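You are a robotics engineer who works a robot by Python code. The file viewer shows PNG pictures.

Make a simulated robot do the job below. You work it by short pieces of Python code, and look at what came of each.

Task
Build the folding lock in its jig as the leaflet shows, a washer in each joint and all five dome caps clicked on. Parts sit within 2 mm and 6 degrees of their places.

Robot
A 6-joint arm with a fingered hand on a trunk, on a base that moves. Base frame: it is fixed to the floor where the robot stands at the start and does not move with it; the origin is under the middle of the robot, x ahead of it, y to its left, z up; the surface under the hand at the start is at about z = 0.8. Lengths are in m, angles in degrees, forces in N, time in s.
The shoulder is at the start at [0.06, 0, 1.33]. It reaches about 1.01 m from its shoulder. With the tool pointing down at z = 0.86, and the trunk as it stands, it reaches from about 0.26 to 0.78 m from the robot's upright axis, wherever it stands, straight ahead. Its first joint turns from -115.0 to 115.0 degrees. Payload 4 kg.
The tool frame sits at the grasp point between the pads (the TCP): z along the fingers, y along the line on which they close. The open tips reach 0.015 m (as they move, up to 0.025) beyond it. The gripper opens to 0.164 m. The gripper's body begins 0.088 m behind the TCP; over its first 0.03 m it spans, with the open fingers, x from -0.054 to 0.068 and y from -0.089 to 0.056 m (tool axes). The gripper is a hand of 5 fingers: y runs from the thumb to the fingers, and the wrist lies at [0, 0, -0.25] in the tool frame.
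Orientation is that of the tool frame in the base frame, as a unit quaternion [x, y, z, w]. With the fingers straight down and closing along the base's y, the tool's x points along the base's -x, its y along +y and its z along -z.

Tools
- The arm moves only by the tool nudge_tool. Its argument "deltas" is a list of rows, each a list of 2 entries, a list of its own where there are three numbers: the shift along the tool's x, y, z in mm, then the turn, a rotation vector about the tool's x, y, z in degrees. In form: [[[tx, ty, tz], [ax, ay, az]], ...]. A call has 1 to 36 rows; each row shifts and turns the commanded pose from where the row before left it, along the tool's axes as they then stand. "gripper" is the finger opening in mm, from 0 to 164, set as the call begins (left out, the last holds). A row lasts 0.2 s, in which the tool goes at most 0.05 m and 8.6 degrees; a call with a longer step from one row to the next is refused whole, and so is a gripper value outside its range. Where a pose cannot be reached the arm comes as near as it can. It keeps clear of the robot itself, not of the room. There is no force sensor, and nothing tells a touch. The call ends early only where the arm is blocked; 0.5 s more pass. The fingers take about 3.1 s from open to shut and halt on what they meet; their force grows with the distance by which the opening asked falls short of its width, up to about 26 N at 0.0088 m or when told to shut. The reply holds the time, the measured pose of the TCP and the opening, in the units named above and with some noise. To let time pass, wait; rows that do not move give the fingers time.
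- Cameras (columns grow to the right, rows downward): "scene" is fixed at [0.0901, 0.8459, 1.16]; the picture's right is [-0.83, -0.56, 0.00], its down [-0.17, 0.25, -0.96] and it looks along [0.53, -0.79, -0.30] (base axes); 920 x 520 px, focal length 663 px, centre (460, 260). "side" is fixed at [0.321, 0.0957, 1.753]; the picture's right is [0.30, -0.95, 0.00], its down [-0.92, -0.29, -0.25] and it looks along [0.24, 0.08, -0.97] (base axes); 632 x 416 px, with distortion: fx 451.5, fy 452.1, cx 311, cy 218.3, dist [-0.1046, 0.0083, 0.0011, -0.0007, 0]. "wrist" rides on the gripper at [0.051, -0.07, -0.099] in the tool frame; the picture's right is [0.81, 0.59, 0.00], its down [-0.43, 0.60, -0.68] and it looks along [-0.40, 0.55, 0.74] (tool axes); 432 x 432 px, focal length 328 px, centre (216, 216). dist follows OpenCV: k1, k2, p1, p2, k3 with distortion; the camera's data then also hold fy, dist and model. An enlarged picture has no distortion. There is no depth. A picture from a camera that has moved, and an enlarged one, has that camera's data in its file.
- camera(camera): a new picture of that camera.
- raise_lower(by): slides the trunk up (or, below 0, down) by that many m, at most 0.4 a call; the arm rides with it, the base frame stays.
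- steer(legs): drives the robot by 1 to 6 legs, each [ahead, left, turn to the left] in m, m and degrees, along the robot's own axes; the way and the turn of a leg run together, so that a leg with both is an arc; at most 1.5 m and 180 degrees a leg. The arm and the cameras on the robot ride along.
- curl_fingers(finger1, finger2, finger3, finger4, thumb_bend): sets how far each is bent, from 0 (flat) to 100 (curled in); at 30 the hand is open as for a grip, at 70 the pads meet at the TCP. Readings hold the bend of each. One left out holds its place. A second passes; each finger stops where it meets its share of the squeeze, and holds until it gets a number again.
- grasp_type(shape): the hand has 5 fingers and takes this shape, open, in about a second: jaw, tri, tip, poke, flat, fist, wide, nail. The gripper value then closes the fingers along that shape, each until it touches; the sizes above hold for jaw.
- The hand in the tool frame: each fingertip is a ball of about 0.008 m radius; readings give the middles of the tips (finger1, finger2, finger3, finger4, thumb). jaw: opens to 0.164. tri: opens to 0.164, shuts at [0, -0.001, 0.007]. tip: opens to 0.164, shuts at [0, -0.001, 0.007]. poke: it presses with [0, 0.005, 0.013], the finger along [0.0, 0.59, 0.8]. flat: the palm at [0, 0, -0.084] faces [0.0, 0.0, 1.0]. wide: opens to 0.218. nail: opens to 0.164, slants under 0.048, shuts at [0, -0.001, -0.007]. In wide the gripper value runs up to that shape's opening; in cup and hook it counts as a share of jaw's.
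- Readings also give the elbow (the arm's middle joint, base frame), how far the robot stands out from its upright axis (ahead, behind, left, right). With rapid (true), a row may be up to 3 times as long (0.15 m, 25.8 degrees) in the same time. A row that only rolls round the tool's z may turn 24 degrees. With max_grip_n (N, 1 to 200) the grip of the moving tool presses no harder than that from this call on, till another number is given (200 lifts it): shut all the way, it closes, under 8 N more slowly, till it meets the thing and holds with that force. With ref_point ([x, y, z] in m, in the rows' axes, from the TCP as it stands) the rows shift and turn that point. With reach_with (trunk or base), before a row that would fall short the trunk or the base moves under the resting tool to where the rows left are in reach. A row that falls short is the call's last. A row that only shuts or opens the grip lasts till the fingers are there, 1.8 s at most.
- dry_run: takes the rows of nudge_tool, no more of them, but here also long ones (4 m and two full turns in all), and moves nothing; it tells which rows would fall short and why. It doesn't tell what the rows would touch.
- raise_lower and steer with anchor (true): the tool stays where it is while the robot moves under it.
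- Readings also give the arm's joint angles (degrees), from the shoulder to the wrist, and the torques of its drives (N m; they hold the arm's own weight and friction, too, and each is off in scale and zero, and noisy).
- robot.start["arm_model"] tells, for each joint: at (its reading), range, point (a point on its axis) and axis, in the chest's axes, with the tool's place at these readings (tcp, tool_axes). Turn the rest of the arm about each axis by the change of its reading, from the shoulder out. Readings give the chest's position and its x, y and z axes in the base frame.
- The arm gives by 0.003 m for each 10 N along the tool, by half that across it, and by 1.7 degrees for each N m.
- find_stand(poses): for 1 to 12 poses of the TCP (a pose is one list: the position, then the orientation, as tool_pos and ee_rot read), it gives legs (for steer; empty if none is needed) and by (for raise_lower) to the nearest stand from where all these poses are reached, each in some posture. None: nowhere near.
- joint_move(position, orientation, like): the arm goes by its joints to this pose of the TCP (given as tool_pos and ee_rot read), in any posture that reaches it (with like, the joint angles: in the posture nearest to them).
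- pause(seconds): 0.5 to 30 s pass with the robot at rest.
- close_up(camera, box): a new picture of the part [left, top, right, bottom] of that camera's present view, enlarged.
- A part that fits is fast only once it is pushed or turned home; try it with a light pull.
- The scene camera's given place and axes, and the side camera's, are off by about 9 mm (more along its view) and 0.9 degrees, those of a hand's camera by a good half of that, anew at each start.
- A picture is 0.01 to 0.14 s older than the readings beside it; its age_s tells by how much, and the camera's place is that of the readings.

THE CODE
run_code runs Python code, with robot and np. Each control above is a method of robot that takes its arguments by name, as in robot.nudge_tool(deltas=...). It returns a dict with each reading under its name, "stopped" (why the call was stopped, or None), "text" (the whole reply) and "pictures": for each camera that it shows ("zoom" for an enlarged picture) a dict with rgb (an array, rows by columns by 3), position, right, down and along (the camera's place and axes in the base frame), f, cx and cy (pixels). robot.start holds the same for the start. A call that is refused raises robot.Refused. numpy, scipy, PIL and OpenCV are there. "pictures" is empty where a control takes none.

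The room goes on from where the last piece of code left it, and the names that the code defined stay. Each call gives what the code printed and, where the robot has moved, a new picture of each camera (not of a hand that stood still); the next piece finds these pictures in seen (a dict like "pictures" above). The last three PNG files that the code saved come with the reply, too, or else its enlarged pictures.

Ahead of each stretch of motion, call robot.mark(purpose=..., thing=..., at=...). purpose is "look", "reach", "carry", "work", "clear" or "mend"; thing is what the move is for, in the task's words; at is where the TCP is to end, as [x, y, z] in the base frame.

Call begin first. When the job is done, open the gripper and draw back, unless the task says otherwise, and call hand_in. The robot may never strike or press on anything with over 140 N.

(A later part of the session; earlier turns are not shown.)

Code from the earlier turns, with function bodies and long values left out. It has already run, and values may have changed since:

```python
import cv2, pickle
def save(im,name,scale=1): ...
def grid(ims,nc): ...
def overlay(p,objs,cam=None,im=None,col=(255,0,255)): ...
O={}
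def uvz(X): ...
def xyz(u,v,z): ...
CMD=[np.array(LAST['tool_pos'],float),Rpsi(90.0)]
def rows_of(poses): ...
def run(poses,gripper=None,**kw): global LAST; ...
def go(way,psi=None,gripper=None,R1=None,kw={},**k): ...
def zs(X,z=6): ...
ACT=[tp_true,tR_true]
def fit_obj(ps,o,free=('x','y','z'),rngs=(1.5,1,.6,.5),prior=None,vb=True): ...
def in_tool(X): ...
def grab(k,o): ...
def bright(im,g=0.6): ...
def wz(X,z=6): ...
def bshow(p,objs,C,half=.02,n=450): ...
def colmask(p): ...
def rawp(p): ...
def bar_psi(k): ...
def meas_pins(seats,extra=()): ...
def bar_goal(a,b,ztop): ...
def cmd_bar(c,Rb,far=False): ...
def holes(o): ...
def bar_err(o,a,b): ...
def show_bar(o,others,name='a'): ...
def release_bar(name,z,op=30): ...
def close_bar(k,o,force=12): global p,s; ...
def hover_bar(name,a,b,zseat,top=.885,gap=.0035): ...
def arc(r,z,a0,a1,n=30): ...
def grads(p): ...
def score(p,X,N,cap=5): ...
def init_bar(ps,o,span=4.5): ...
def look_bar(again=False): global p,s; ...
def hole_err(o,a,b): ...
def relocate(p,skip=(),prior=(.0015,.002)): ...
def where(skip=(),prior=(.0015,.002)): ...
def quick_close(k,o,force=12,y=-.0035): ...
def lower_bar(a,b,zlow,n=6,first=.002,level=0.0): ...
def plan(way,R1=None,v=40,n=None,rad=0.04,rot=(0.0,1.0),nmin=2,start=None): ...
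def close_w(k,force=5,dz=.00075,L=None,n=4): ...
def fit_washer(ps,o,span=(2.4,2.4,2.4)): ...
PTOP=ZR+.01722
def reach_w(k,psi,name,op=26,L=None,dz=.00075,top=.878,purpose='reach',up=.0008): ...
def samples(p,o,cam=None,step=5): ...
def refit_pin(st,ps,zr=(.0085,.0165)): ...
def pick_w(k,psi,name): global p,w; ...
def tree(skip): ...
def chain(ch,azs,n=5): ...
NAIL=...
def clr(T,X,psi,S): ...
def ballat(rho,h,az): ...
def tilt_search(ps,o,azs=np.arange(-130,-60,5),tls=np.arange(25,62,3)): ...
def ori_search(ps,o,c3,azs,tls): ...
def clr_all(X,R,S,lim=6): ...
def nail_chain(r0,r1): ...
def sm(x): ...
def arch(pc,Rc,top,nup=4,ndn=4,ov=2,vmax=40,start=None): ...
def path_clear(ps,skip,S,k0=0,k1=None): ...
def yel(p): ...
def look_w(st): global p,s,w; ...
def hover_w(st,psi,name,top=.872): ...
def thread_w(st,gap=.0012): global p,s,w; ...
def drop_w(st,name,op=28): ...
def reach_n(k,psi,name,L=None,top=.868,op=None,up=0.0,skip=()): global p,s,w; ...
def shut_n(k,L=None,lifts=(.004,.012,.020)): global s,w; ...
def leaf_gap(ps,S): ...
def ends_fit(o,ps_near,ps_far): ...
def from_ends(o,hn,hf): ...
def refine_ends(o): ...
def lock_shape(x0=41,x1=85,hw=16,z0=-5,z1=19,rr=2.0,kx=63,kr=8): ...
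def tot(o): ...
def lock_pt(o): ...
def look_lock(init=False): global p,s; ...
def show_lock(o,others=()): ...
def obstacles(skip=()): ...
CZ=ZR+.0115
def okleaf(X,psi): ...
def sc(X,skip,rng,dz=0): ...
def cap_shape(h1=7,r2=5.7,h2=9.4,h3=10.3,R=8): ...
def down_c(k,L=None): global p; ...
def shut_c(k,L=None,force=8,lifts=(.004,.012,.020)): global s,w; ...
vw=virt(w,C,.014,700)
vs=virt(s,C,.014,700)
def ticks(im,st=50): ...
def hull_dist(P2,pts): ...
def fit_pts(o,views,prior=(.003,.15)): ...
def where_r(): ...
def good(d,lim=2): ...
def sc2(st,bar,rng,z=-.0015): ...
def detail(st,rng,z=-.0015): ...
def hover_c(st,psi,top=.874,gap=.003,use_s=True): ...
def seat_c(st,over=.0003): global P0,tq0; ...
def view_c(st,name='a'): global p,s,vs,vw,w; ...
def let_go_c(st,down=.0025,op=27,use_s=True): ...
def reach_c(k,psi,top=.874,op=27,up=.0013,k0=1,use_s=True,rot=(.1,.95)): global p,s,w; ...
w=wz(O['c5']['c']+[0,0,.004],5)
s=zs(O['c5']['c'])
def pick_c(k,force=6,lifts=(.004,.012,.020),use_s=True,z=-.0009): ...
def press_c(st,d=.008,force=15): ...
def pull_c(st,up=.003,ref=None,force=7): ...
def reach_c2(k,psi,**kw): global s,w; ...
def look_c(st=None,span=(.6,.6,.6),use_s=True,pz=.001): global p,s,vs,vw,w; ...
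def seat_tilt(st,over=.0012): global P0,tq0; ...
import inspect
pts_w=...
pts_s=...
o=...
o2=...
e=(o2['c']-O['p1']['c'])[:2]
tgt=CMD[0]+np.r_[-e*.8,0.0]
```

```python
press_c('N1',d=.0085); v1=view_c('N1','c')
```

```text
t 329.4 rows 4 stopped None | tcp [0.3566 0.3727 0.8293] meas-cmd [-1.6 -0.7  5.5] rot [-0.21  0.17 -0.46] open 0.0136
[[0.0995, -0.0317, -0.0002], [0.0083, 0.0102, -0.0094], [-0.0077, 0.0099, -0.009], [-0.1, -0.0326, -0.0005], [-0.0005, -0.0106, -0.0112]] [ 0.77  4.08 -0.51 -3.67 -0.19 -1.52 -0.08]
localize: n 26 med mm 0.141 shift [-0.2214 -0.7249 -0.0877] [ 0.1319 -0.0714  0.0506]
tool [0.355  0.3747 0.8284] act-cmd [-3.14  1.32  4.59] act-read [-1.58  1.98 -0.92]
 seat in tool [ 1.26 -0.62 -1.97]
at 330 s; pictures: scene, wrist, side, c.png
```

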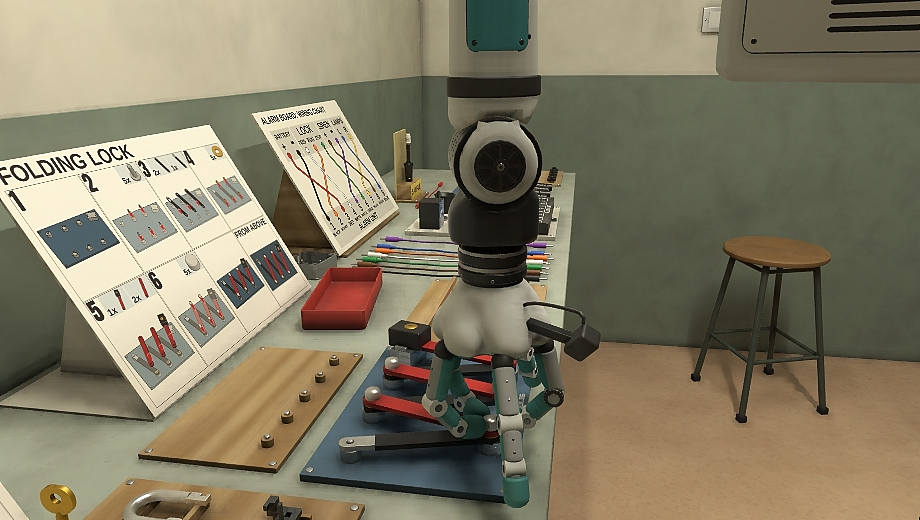

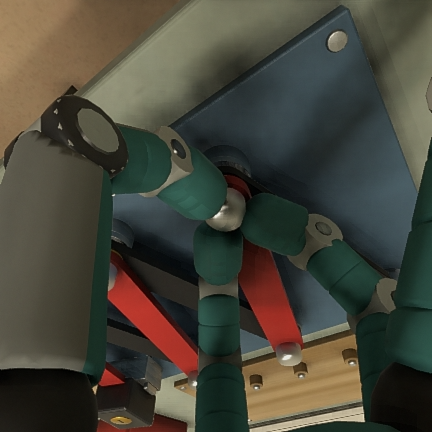

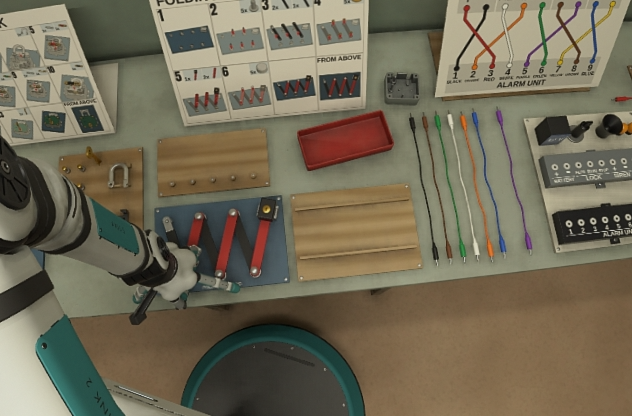

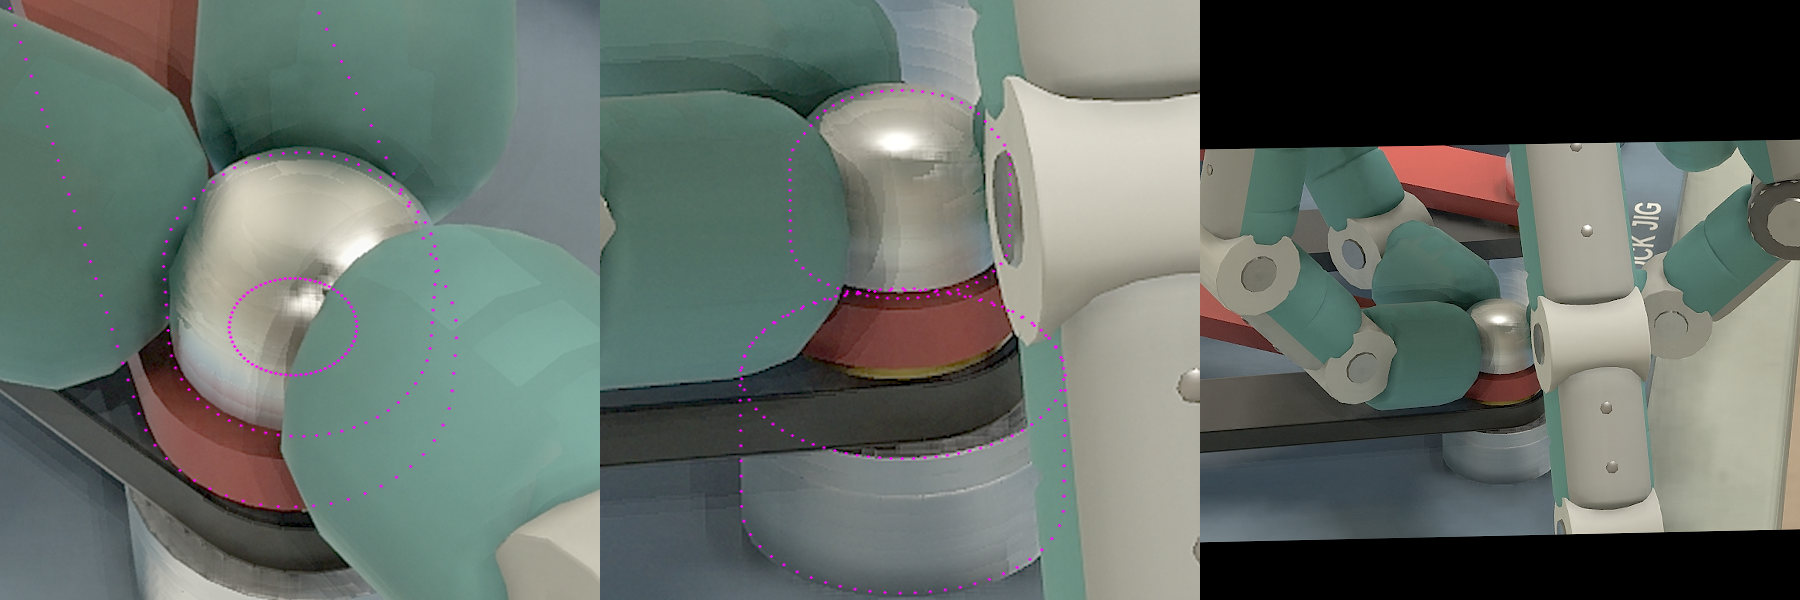

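```python
v2=pull_c('N1',up=.003,ref=v1)
```

```text
t 330.8 rows 4 stopped None | tcp [0.3574 0.3756 0.8356] meas-cmd [-0.8  2.2  0.3] rot [ 0.08 -0.02 -0.37] open 0.0108
[[0.0884, -0.0299, 0.0041], [0.0086, 0.0096, -0.0082], [-0.0091, 0.0099, -0.0068], [-0.0975, -0.0318, 0.0007], [-0.0007, -0.0131, -0.0075]] [-0.51  0.09  0.23 -0.28 -0.12 -0.11 -0.02]
localize: n 25 med mm 0.135 shift [0.4405 0.0337 0.0159] [-0.1464  0.0678  0.0692]
tool [0.3554 0.3759 0.8332] act-cmd [-2.72  2.52 -2.14] act-read [-1.96  0.28 -2.44]
 seat in tool [ 0.34 -1.5   2.8 ]
at 331 s; pictures: scene, wrist, side, a.png, b.png
```

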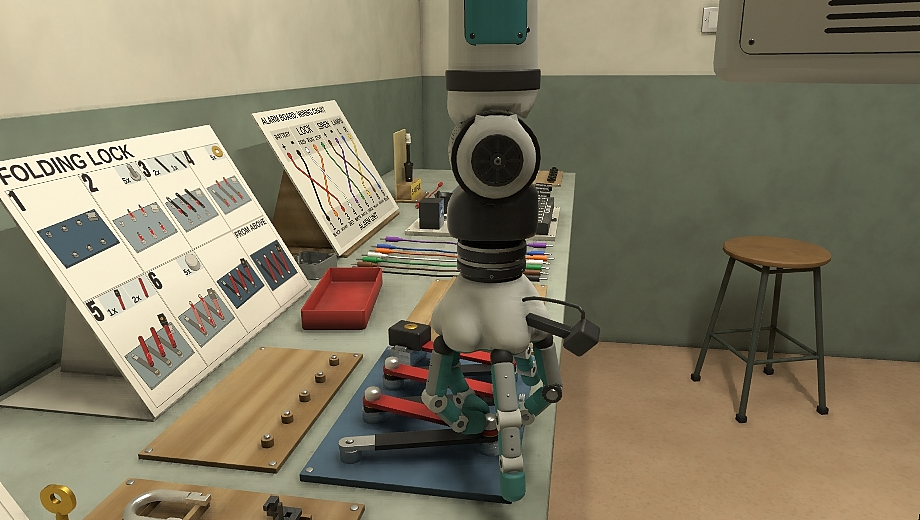

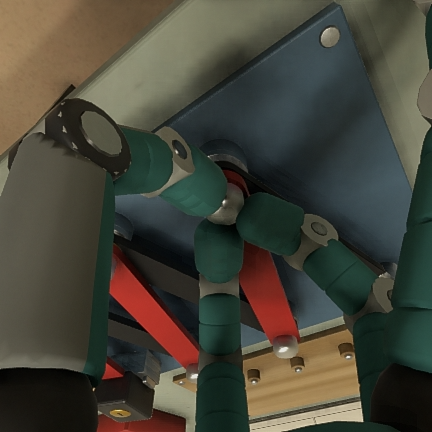

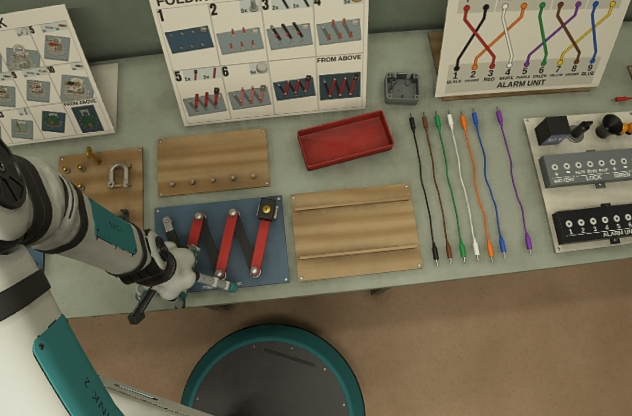

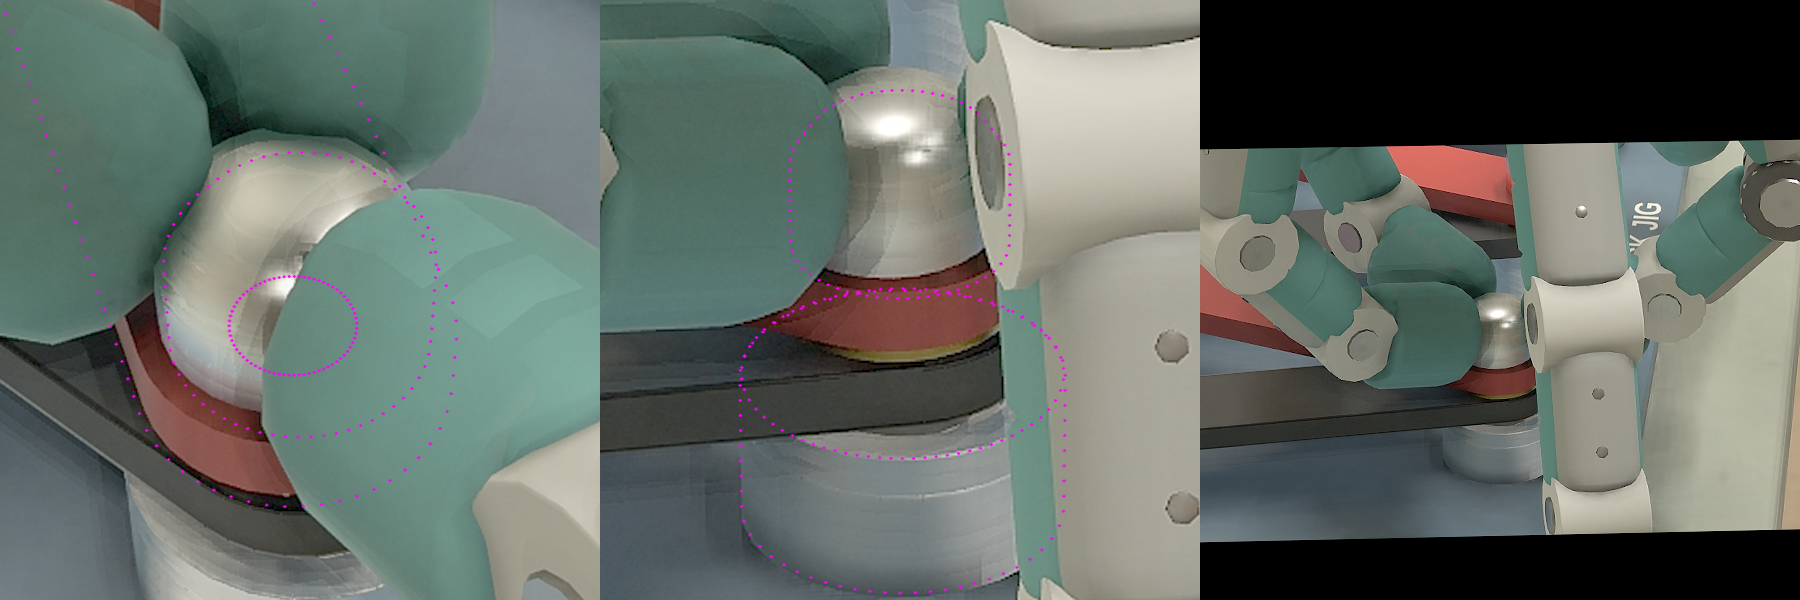

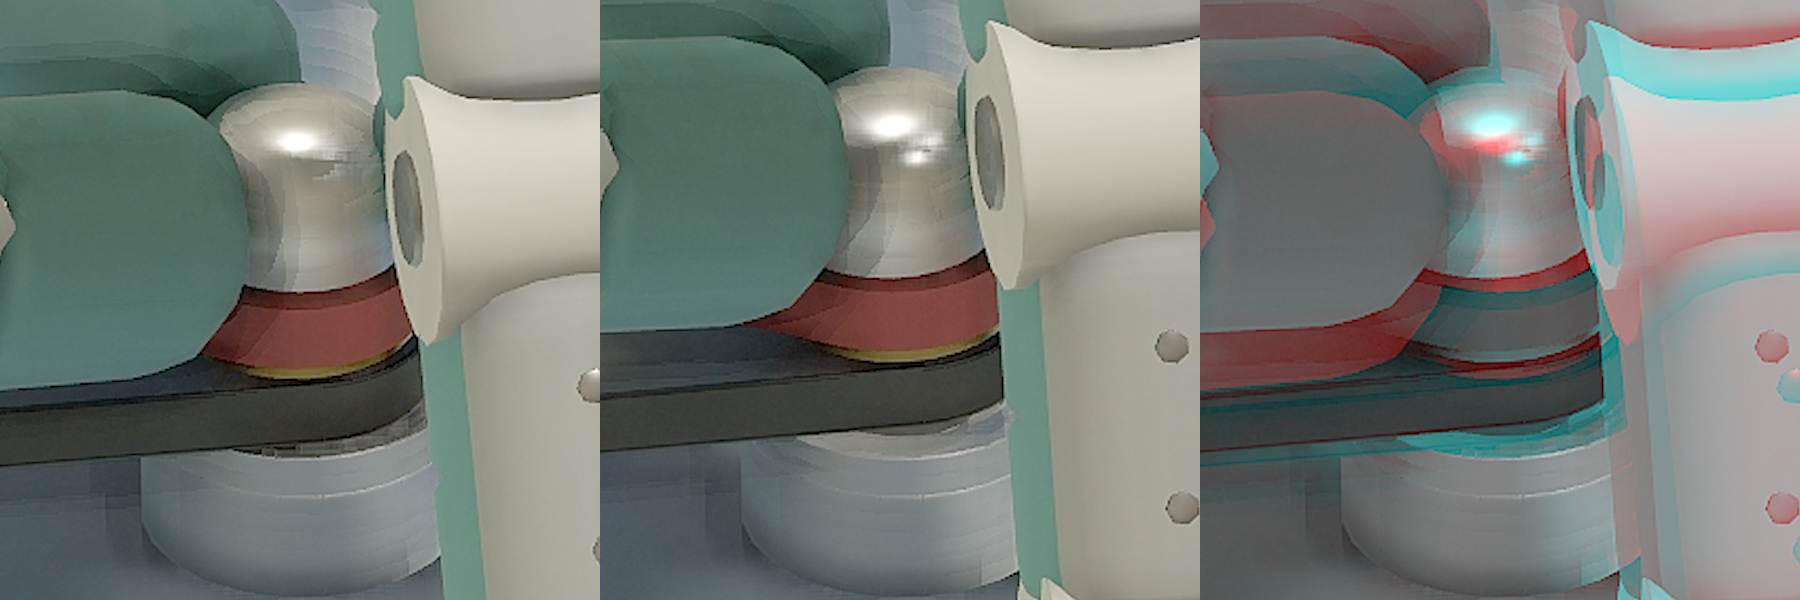

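```python
ims=let_go_c('N1',op=26,down=.002); save(grid(ims,2),'a')
```

```text
t 331.5 rows 1 stopped None | tcp [0.3574 0.3731 0.8346] meas-cmd [-0.8 -0.3  1.3] rot [ 0.08 -0.02 -0.37] open 0.0108
t 333.0 rows 1 stopped None | tcp [0.3585 0.3744 0.8332] meas-cmd [ 0.3  1.  -0.1] rot [-0.02  0.05 -0.62] open 0.0261
[[0.1095, -0.0351, -0.0081], [0.0112, 0.0156, -0.0077], [-0.0125, 0.0168, -0.0076], [-0.105, -0.0343, -0.0034], [0.0, -0.0198, -0.0083]]
localize: n 26 med mm 0.135 shift [-1.2225 -1.2385  0.6404] [-0.0405  0.0439  0.2927]
tool [0.356  0.3759 0.8318] act-cmd [-2.15  2.49 -1.46] rot [-0.06  0.09 -0.33] act-read [-2.49  1.45 -1.36]
fit cap ('x', 'y', 'z', 'rx', 'ry') moved [ 0.63 -0.13  0.01 -0.09 -1.04] sd [0.07 0.05 0.05 0.58 0.79] [(58, 0.048), (62, 0.032)]
 cap off ring [0.67 0.09] over bar 0.31 tilt [-0.1 -1. ]
at 333 s; pictures: scene, wrist, side, a.png
```

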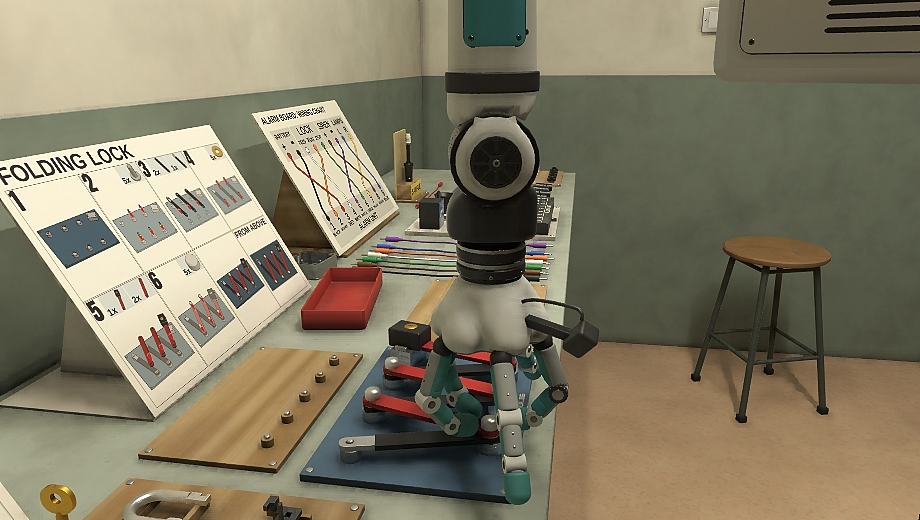

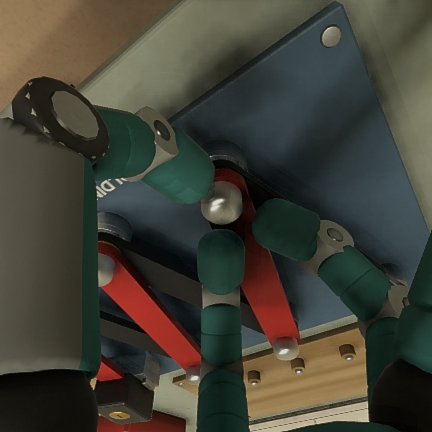

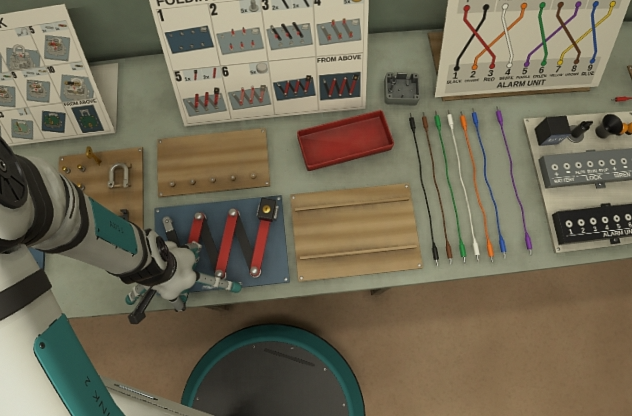

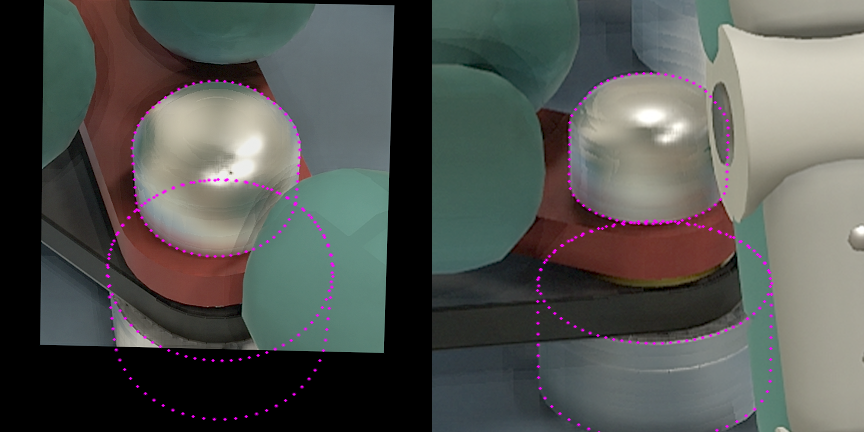

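```python
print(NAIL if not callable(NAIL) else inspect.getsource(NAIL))
pe=xyz(0.44,0.22,1.02); a=CMD[0].copy(); a[2]=0.96
pl=plan([a,pe],None,v=45,rad=.05)
print(len(pl),pe)
print(robot.dry_run(deltas=rows_of(pl))['text'])
```

```text
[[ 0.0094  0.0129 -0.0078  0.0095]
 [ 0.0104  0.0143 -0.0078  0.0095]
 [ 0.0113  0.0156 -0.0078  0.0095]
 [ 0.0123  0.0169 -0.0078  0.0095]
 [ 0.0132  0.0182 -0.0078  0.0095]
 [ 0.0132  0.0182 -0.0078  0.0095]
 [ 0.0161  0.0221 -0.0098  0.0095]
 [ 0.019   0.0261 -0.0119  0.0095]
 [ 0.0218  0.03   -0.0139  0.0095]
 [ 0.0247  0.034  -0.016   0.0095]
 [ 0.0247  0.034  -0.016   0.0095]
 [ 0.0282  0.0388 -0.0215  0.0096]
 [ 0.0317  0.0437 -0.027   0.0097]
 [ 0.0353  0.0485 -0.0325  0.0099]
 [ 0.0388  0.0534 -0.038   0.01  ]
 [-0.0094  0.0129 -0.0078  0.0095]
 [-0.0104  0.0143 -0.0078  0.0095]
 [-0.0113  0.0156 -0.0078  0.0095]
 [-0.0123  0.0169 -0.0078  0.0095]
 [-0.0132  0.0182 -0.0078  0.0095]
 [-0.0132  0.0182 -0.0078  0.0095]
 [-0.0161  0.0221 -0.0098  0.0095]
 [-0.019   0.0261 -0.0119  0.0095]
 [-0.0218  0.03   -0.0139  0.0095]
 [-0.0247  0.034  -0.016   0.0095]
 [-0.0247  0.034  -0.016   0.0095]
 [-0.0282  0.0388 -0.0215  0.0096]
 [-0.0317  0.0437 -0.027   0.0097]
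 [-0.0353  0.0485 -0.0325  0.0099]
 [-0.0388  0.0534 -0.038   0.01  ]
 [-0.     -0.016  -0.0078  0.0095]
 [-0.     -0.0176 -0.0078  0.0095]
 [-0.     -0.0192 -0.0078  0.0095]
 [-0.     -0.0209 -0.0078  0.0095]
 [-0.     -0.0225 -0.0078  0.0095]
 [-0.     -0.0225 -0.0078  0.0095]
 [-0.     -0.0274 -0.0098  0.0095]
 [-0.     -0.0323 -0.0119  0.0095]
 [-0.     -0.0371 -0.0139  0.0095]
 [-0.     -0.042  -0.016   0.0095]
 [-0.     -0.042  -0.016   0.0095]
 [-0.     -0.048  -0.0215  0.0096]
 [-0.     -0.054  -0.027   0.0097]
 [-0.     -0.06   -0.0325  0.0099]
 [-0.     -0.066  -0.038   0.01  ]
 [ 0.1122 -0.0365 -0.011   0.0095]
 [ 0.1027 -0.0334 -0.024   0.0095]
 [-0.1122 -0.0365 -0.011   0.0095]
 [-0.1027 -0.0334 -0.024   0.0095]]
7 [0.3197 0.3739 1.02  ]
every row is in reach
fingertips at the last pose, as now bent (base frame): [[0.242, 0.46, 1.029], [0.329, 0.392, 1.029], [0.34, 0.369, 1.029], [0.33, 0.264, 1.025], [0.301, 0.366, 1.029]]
at 333 s; pictures: scene, wrist, side
```

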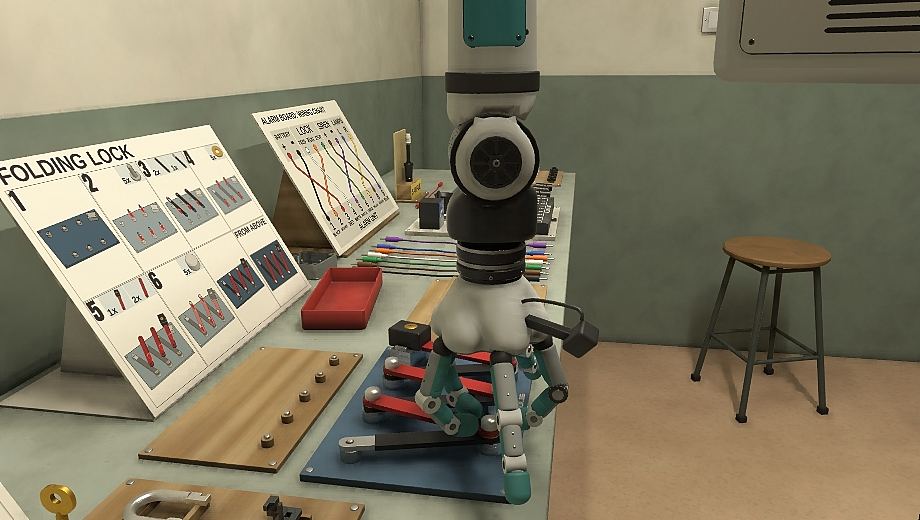

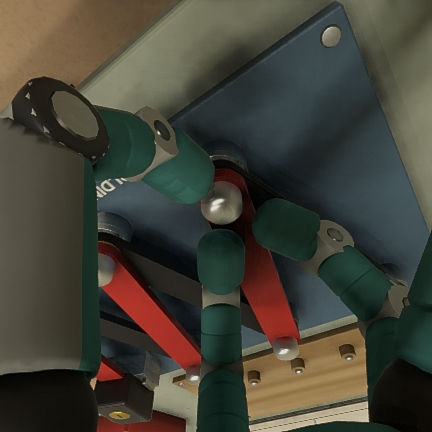

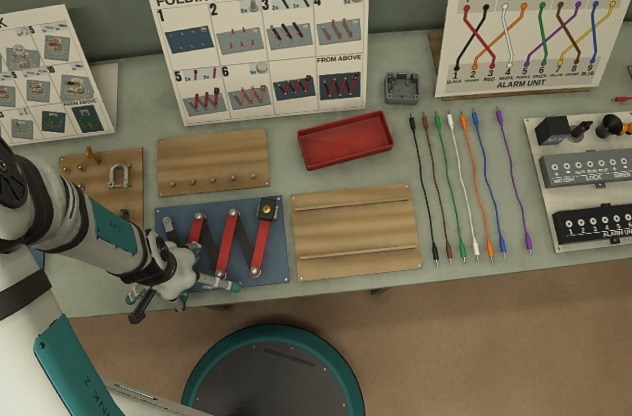

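```python
robot.mark(purpose='clear',thing='folding lock',at=pe.round(4).tolist())
r=run(pl,90,max_grip_n=200)
print(r['fingertips'])
```

```text
t 334.9 rows 7 stopped None | tcp [0.3184 0.375  1.0216] meas-cmd [-1.3  1.1  1.6] rot [-0.08 -0.05 -0.27] open 0.0891
[[0.1124, -0.0359, -0.0111], [0.031, 0.0428, 0.0068], [-0.0298, 0.0422, 0.0075], [-0.1125, -0.036, -0.0116], [-0.0002, -0.0529, 0.0067]]
at 335 s; pictures: scene, wrist, side
```

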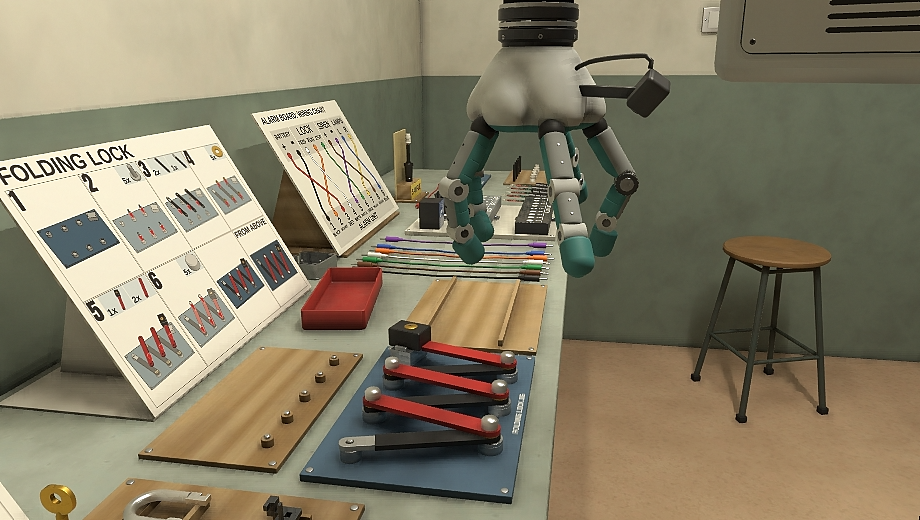

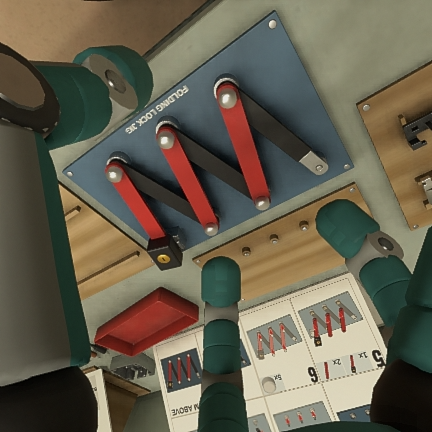

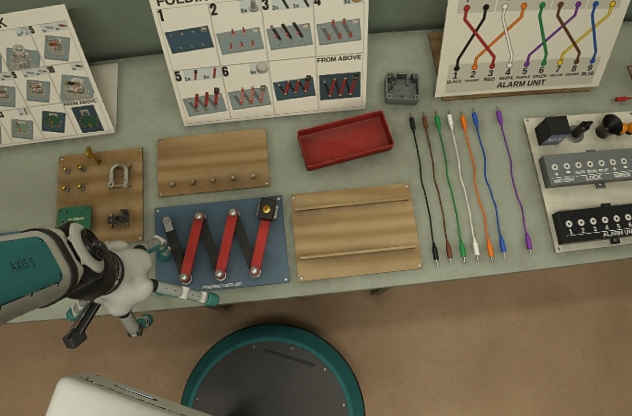

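```python
from PIL import Image
def cu(cam,box): return robot.close_up(camera=cam,box=box)['pictures']['zoom']
a=cu('scene',[310,305,560,475]); b=cu('side',[150,185,300,295]); c=cu('side',[270,35,375,110])
Image.fromarray(a['rgb']).save('a.png'); Image.fromarray(b['rgb']).save('b.png'); Image.fromarray(c['rgb']).save('c.png')
print(a['rgb'].shape,b['rgb'].shape,c['rgb'].shape)
print(list(O))
```

```text
(520, 920, 3) (415, 632, 3) (415, 632, 3)
['N1', 'N2', 'N3', 'F1', 'F2', 'A', 'p1', 'c1', 'w1', 'b1', 'p2', 'c2', 'w2', 'b2', 'p3', 'c3', 'w3', 'b3', 'p4', 'c4', 'w4', 'b4', 'p5', 'c5', 'w5', 'b5', 'B_fl', 'B_nl', 'B_nr', 'J_fl', 'J_fr', 'J_nl', 'J_nr', 'P_fl', 'P_fr', 'P_nl', 'P_nr', 'B_fr', 'eJn0', 'eJn1', 'eJn2', 'eJf0', 'eJf1', 'eJf2', 'eJl0', 'eJl1', 'eJl2', 'eJr0', 'eJr1', 'eJr2', 'ePn0', 'ePn1', 'ePn2', 'ePf0', 'ePf1', 'ePf2', 'ePl0', 'ePl1', 'ePl2', 'ePr0', 'ePr1', 'ePr2', 'eBn0', 'eBn1', 'eBn2', 'eBf0', 'eBf1', 'eBf2', 'eBl0', 'eBl1', 'eBl2', 'eBr0', 'eBr1', 'eBr2', 'post0', 'post3', 'post4', 'post1', 'post2', 'b6']
at 335 s; pictures: a.png, b.png, c.png
```

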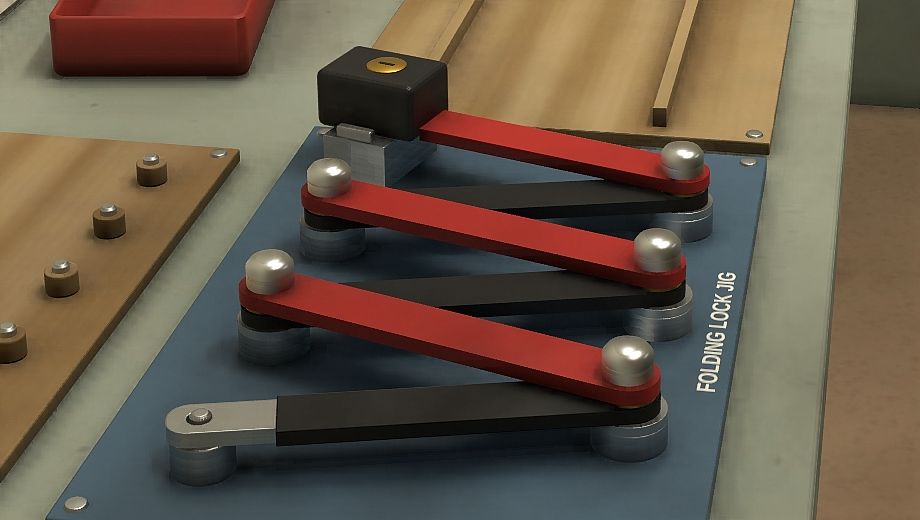

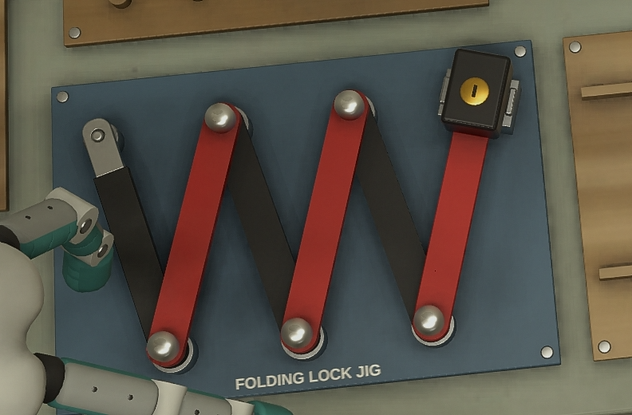

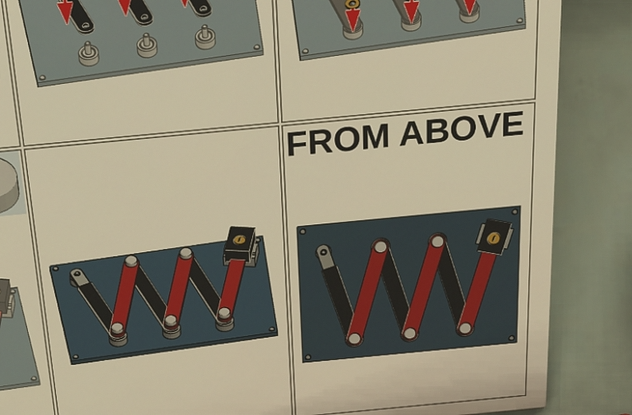

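```python
p=where()
ims=[];ims2=[]
for st,k in (('N1','c2'),('N2','c1'),('N3','c3'),('F1','c5'),('F2','c4')):
    s=zs(O[k]['c']); w=wz(O[k]['c']+[0,0,.003],6)
    o=fit_obj([colmask(w),colmask(s)],O[k],free=('x','y','z'),rngs=(1.2,.8,.5,.3),prior=dict(x=.0015,y=.0015,z=.001),vb=False)
    print(st,'cap off ring mm',np.round(uvz(o['c']-O[st]['c'])[:2]*1e3,2),'over bar',round((o['c'][2]-CZ)*1e3,2))
    ims.append(bshow(s,[o,O[st]],o['c']-[0,0,.006],n=420,half=.022))
s=zs(O['b6']['c']); 
C=xyz(.597,.028,.832); s=zs(C); ims.append(bshow(s,[O['b6']],C,n=420,half=.035))
save(grid(ims,3),'a')
C=xyz(.597,.244,.82); s2=zs(C); w2=wz(xyz(.597,.028,.84),5)
save(grid([bshow(s2,[O['b1'],O['A']],C,n=600,half=.025),bshow(w2,[O['b6']],xyz(.597,.028,.835),n=600,half=.035),bshow(s,[],xyz(.597,.028,.832),n=600,half=.035)],3),'b')
s0=robot.start['pictures']; n1=robot.camera(camera='side')['pictures']['side']['rgb']; n2=robot.camera(camera='scene')['pictures']['scene']['rgb']
top=np.hstack([s0['side']['rgb'],n1]); bot=np.hstack([s0['scene']['rgb'],n2]); bot=cv2.resize(bot,(top.shape[1],int(bot.shape[0]*top.shape[1]/bot.shape[1])))
Image.fromarray(np.vstack([top,bot])).save('c.png')
```

```text
localize: n 43 med mm 0.209 shift [-0.3154  0.3423 -0.5348] [-0.0729 -0.0574 -0.0568]
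tool [0.3169 0.3764 1.0191] act-cmd [-2.85  2.48 -0.86] rot [-0.16 -0.11 -0.33] act-read [-1.54  1.36 -2.46]
N1 cap off ring mm [0.5  0.23] over bar 0.37
N2 cap off ring mm [ 0.34 -0.1 ] over bar 0.45
N3 cap off ring mm [-0.12  0.17] over bar 0.49
F1 cap off ring mm [0.32 0.36] over bar 0.4
F2 cap off ring mm [0.44 0.13] over bar 0.44
at 335 s; pictures: a.png, b.png, c.png
```

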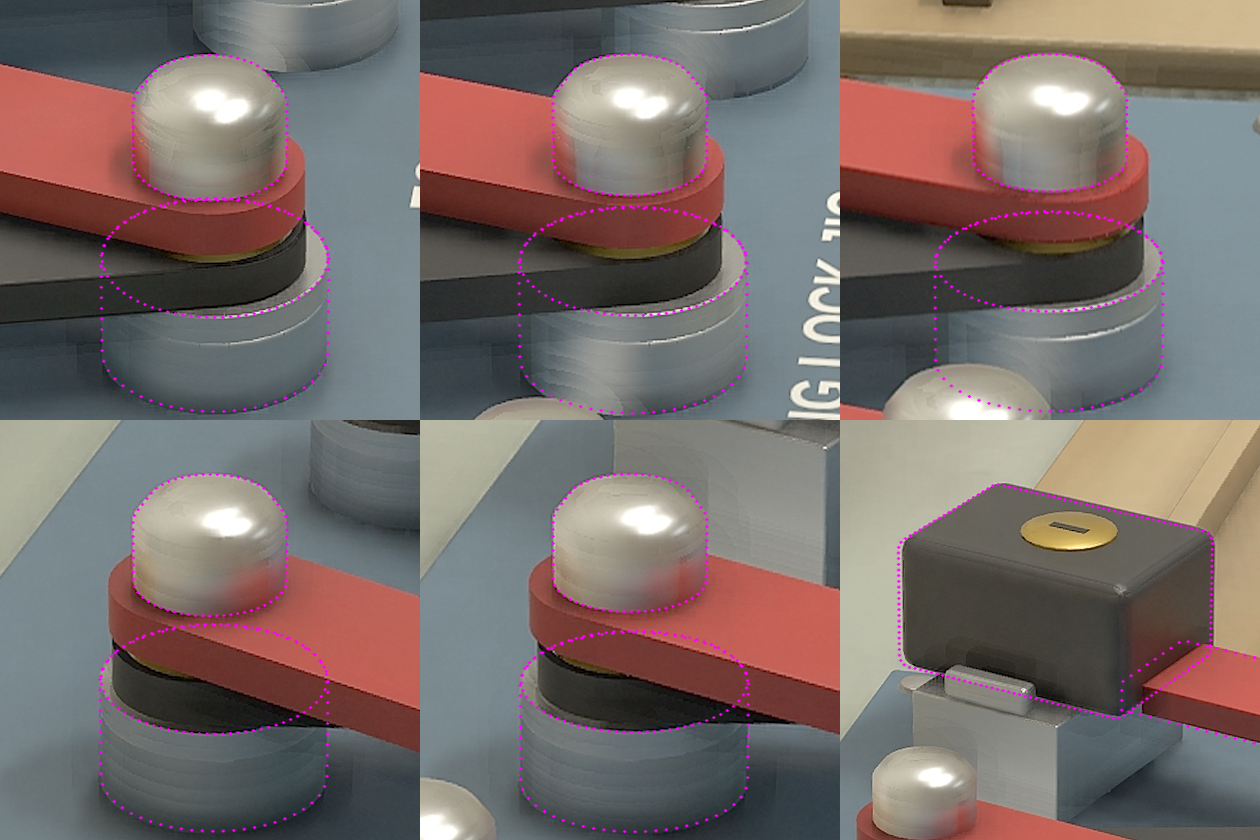

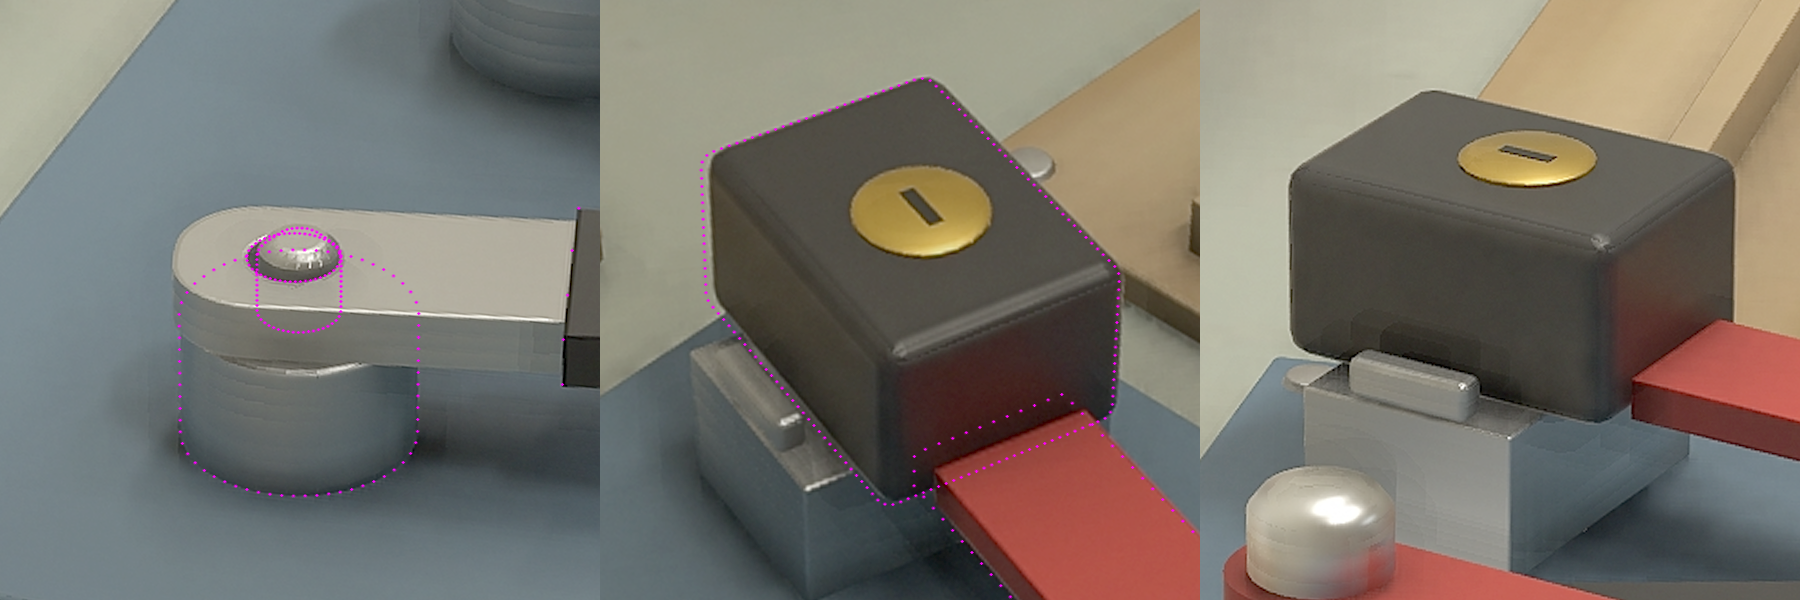

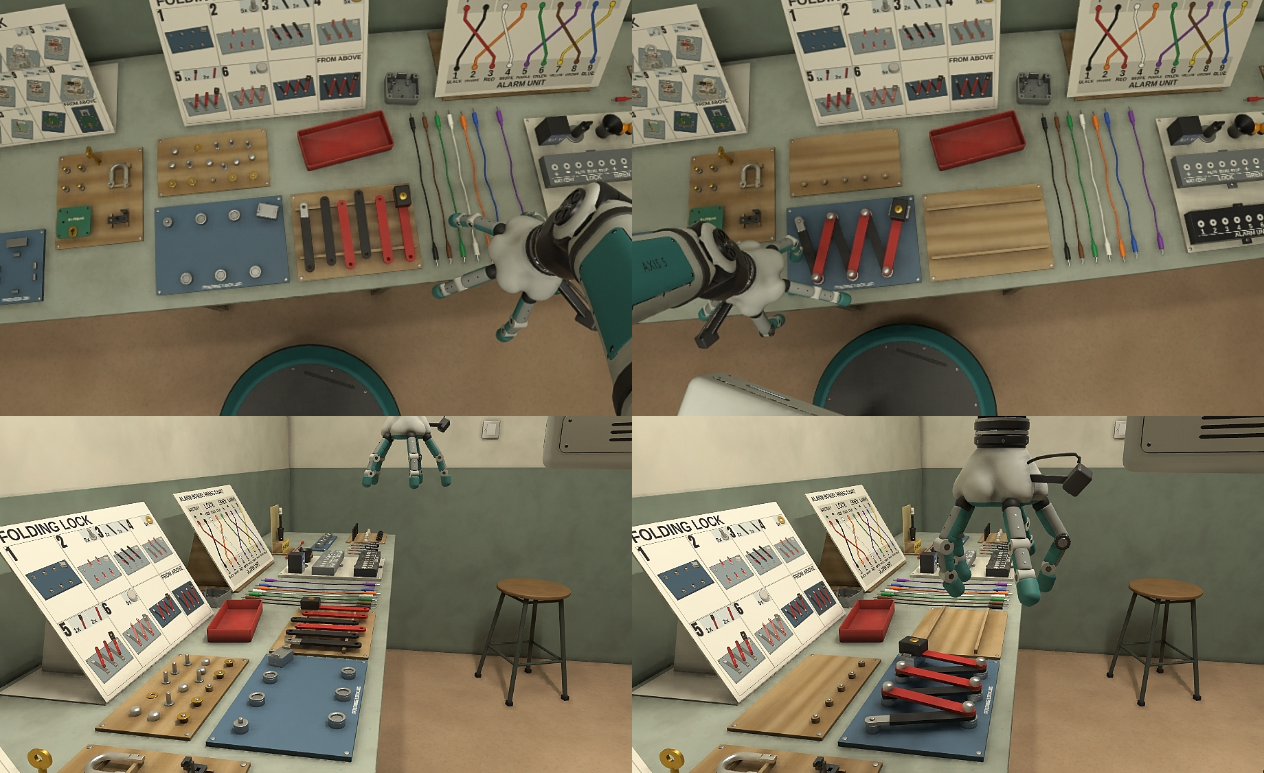

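Request:
hand_in()

```text
Handed in.
```

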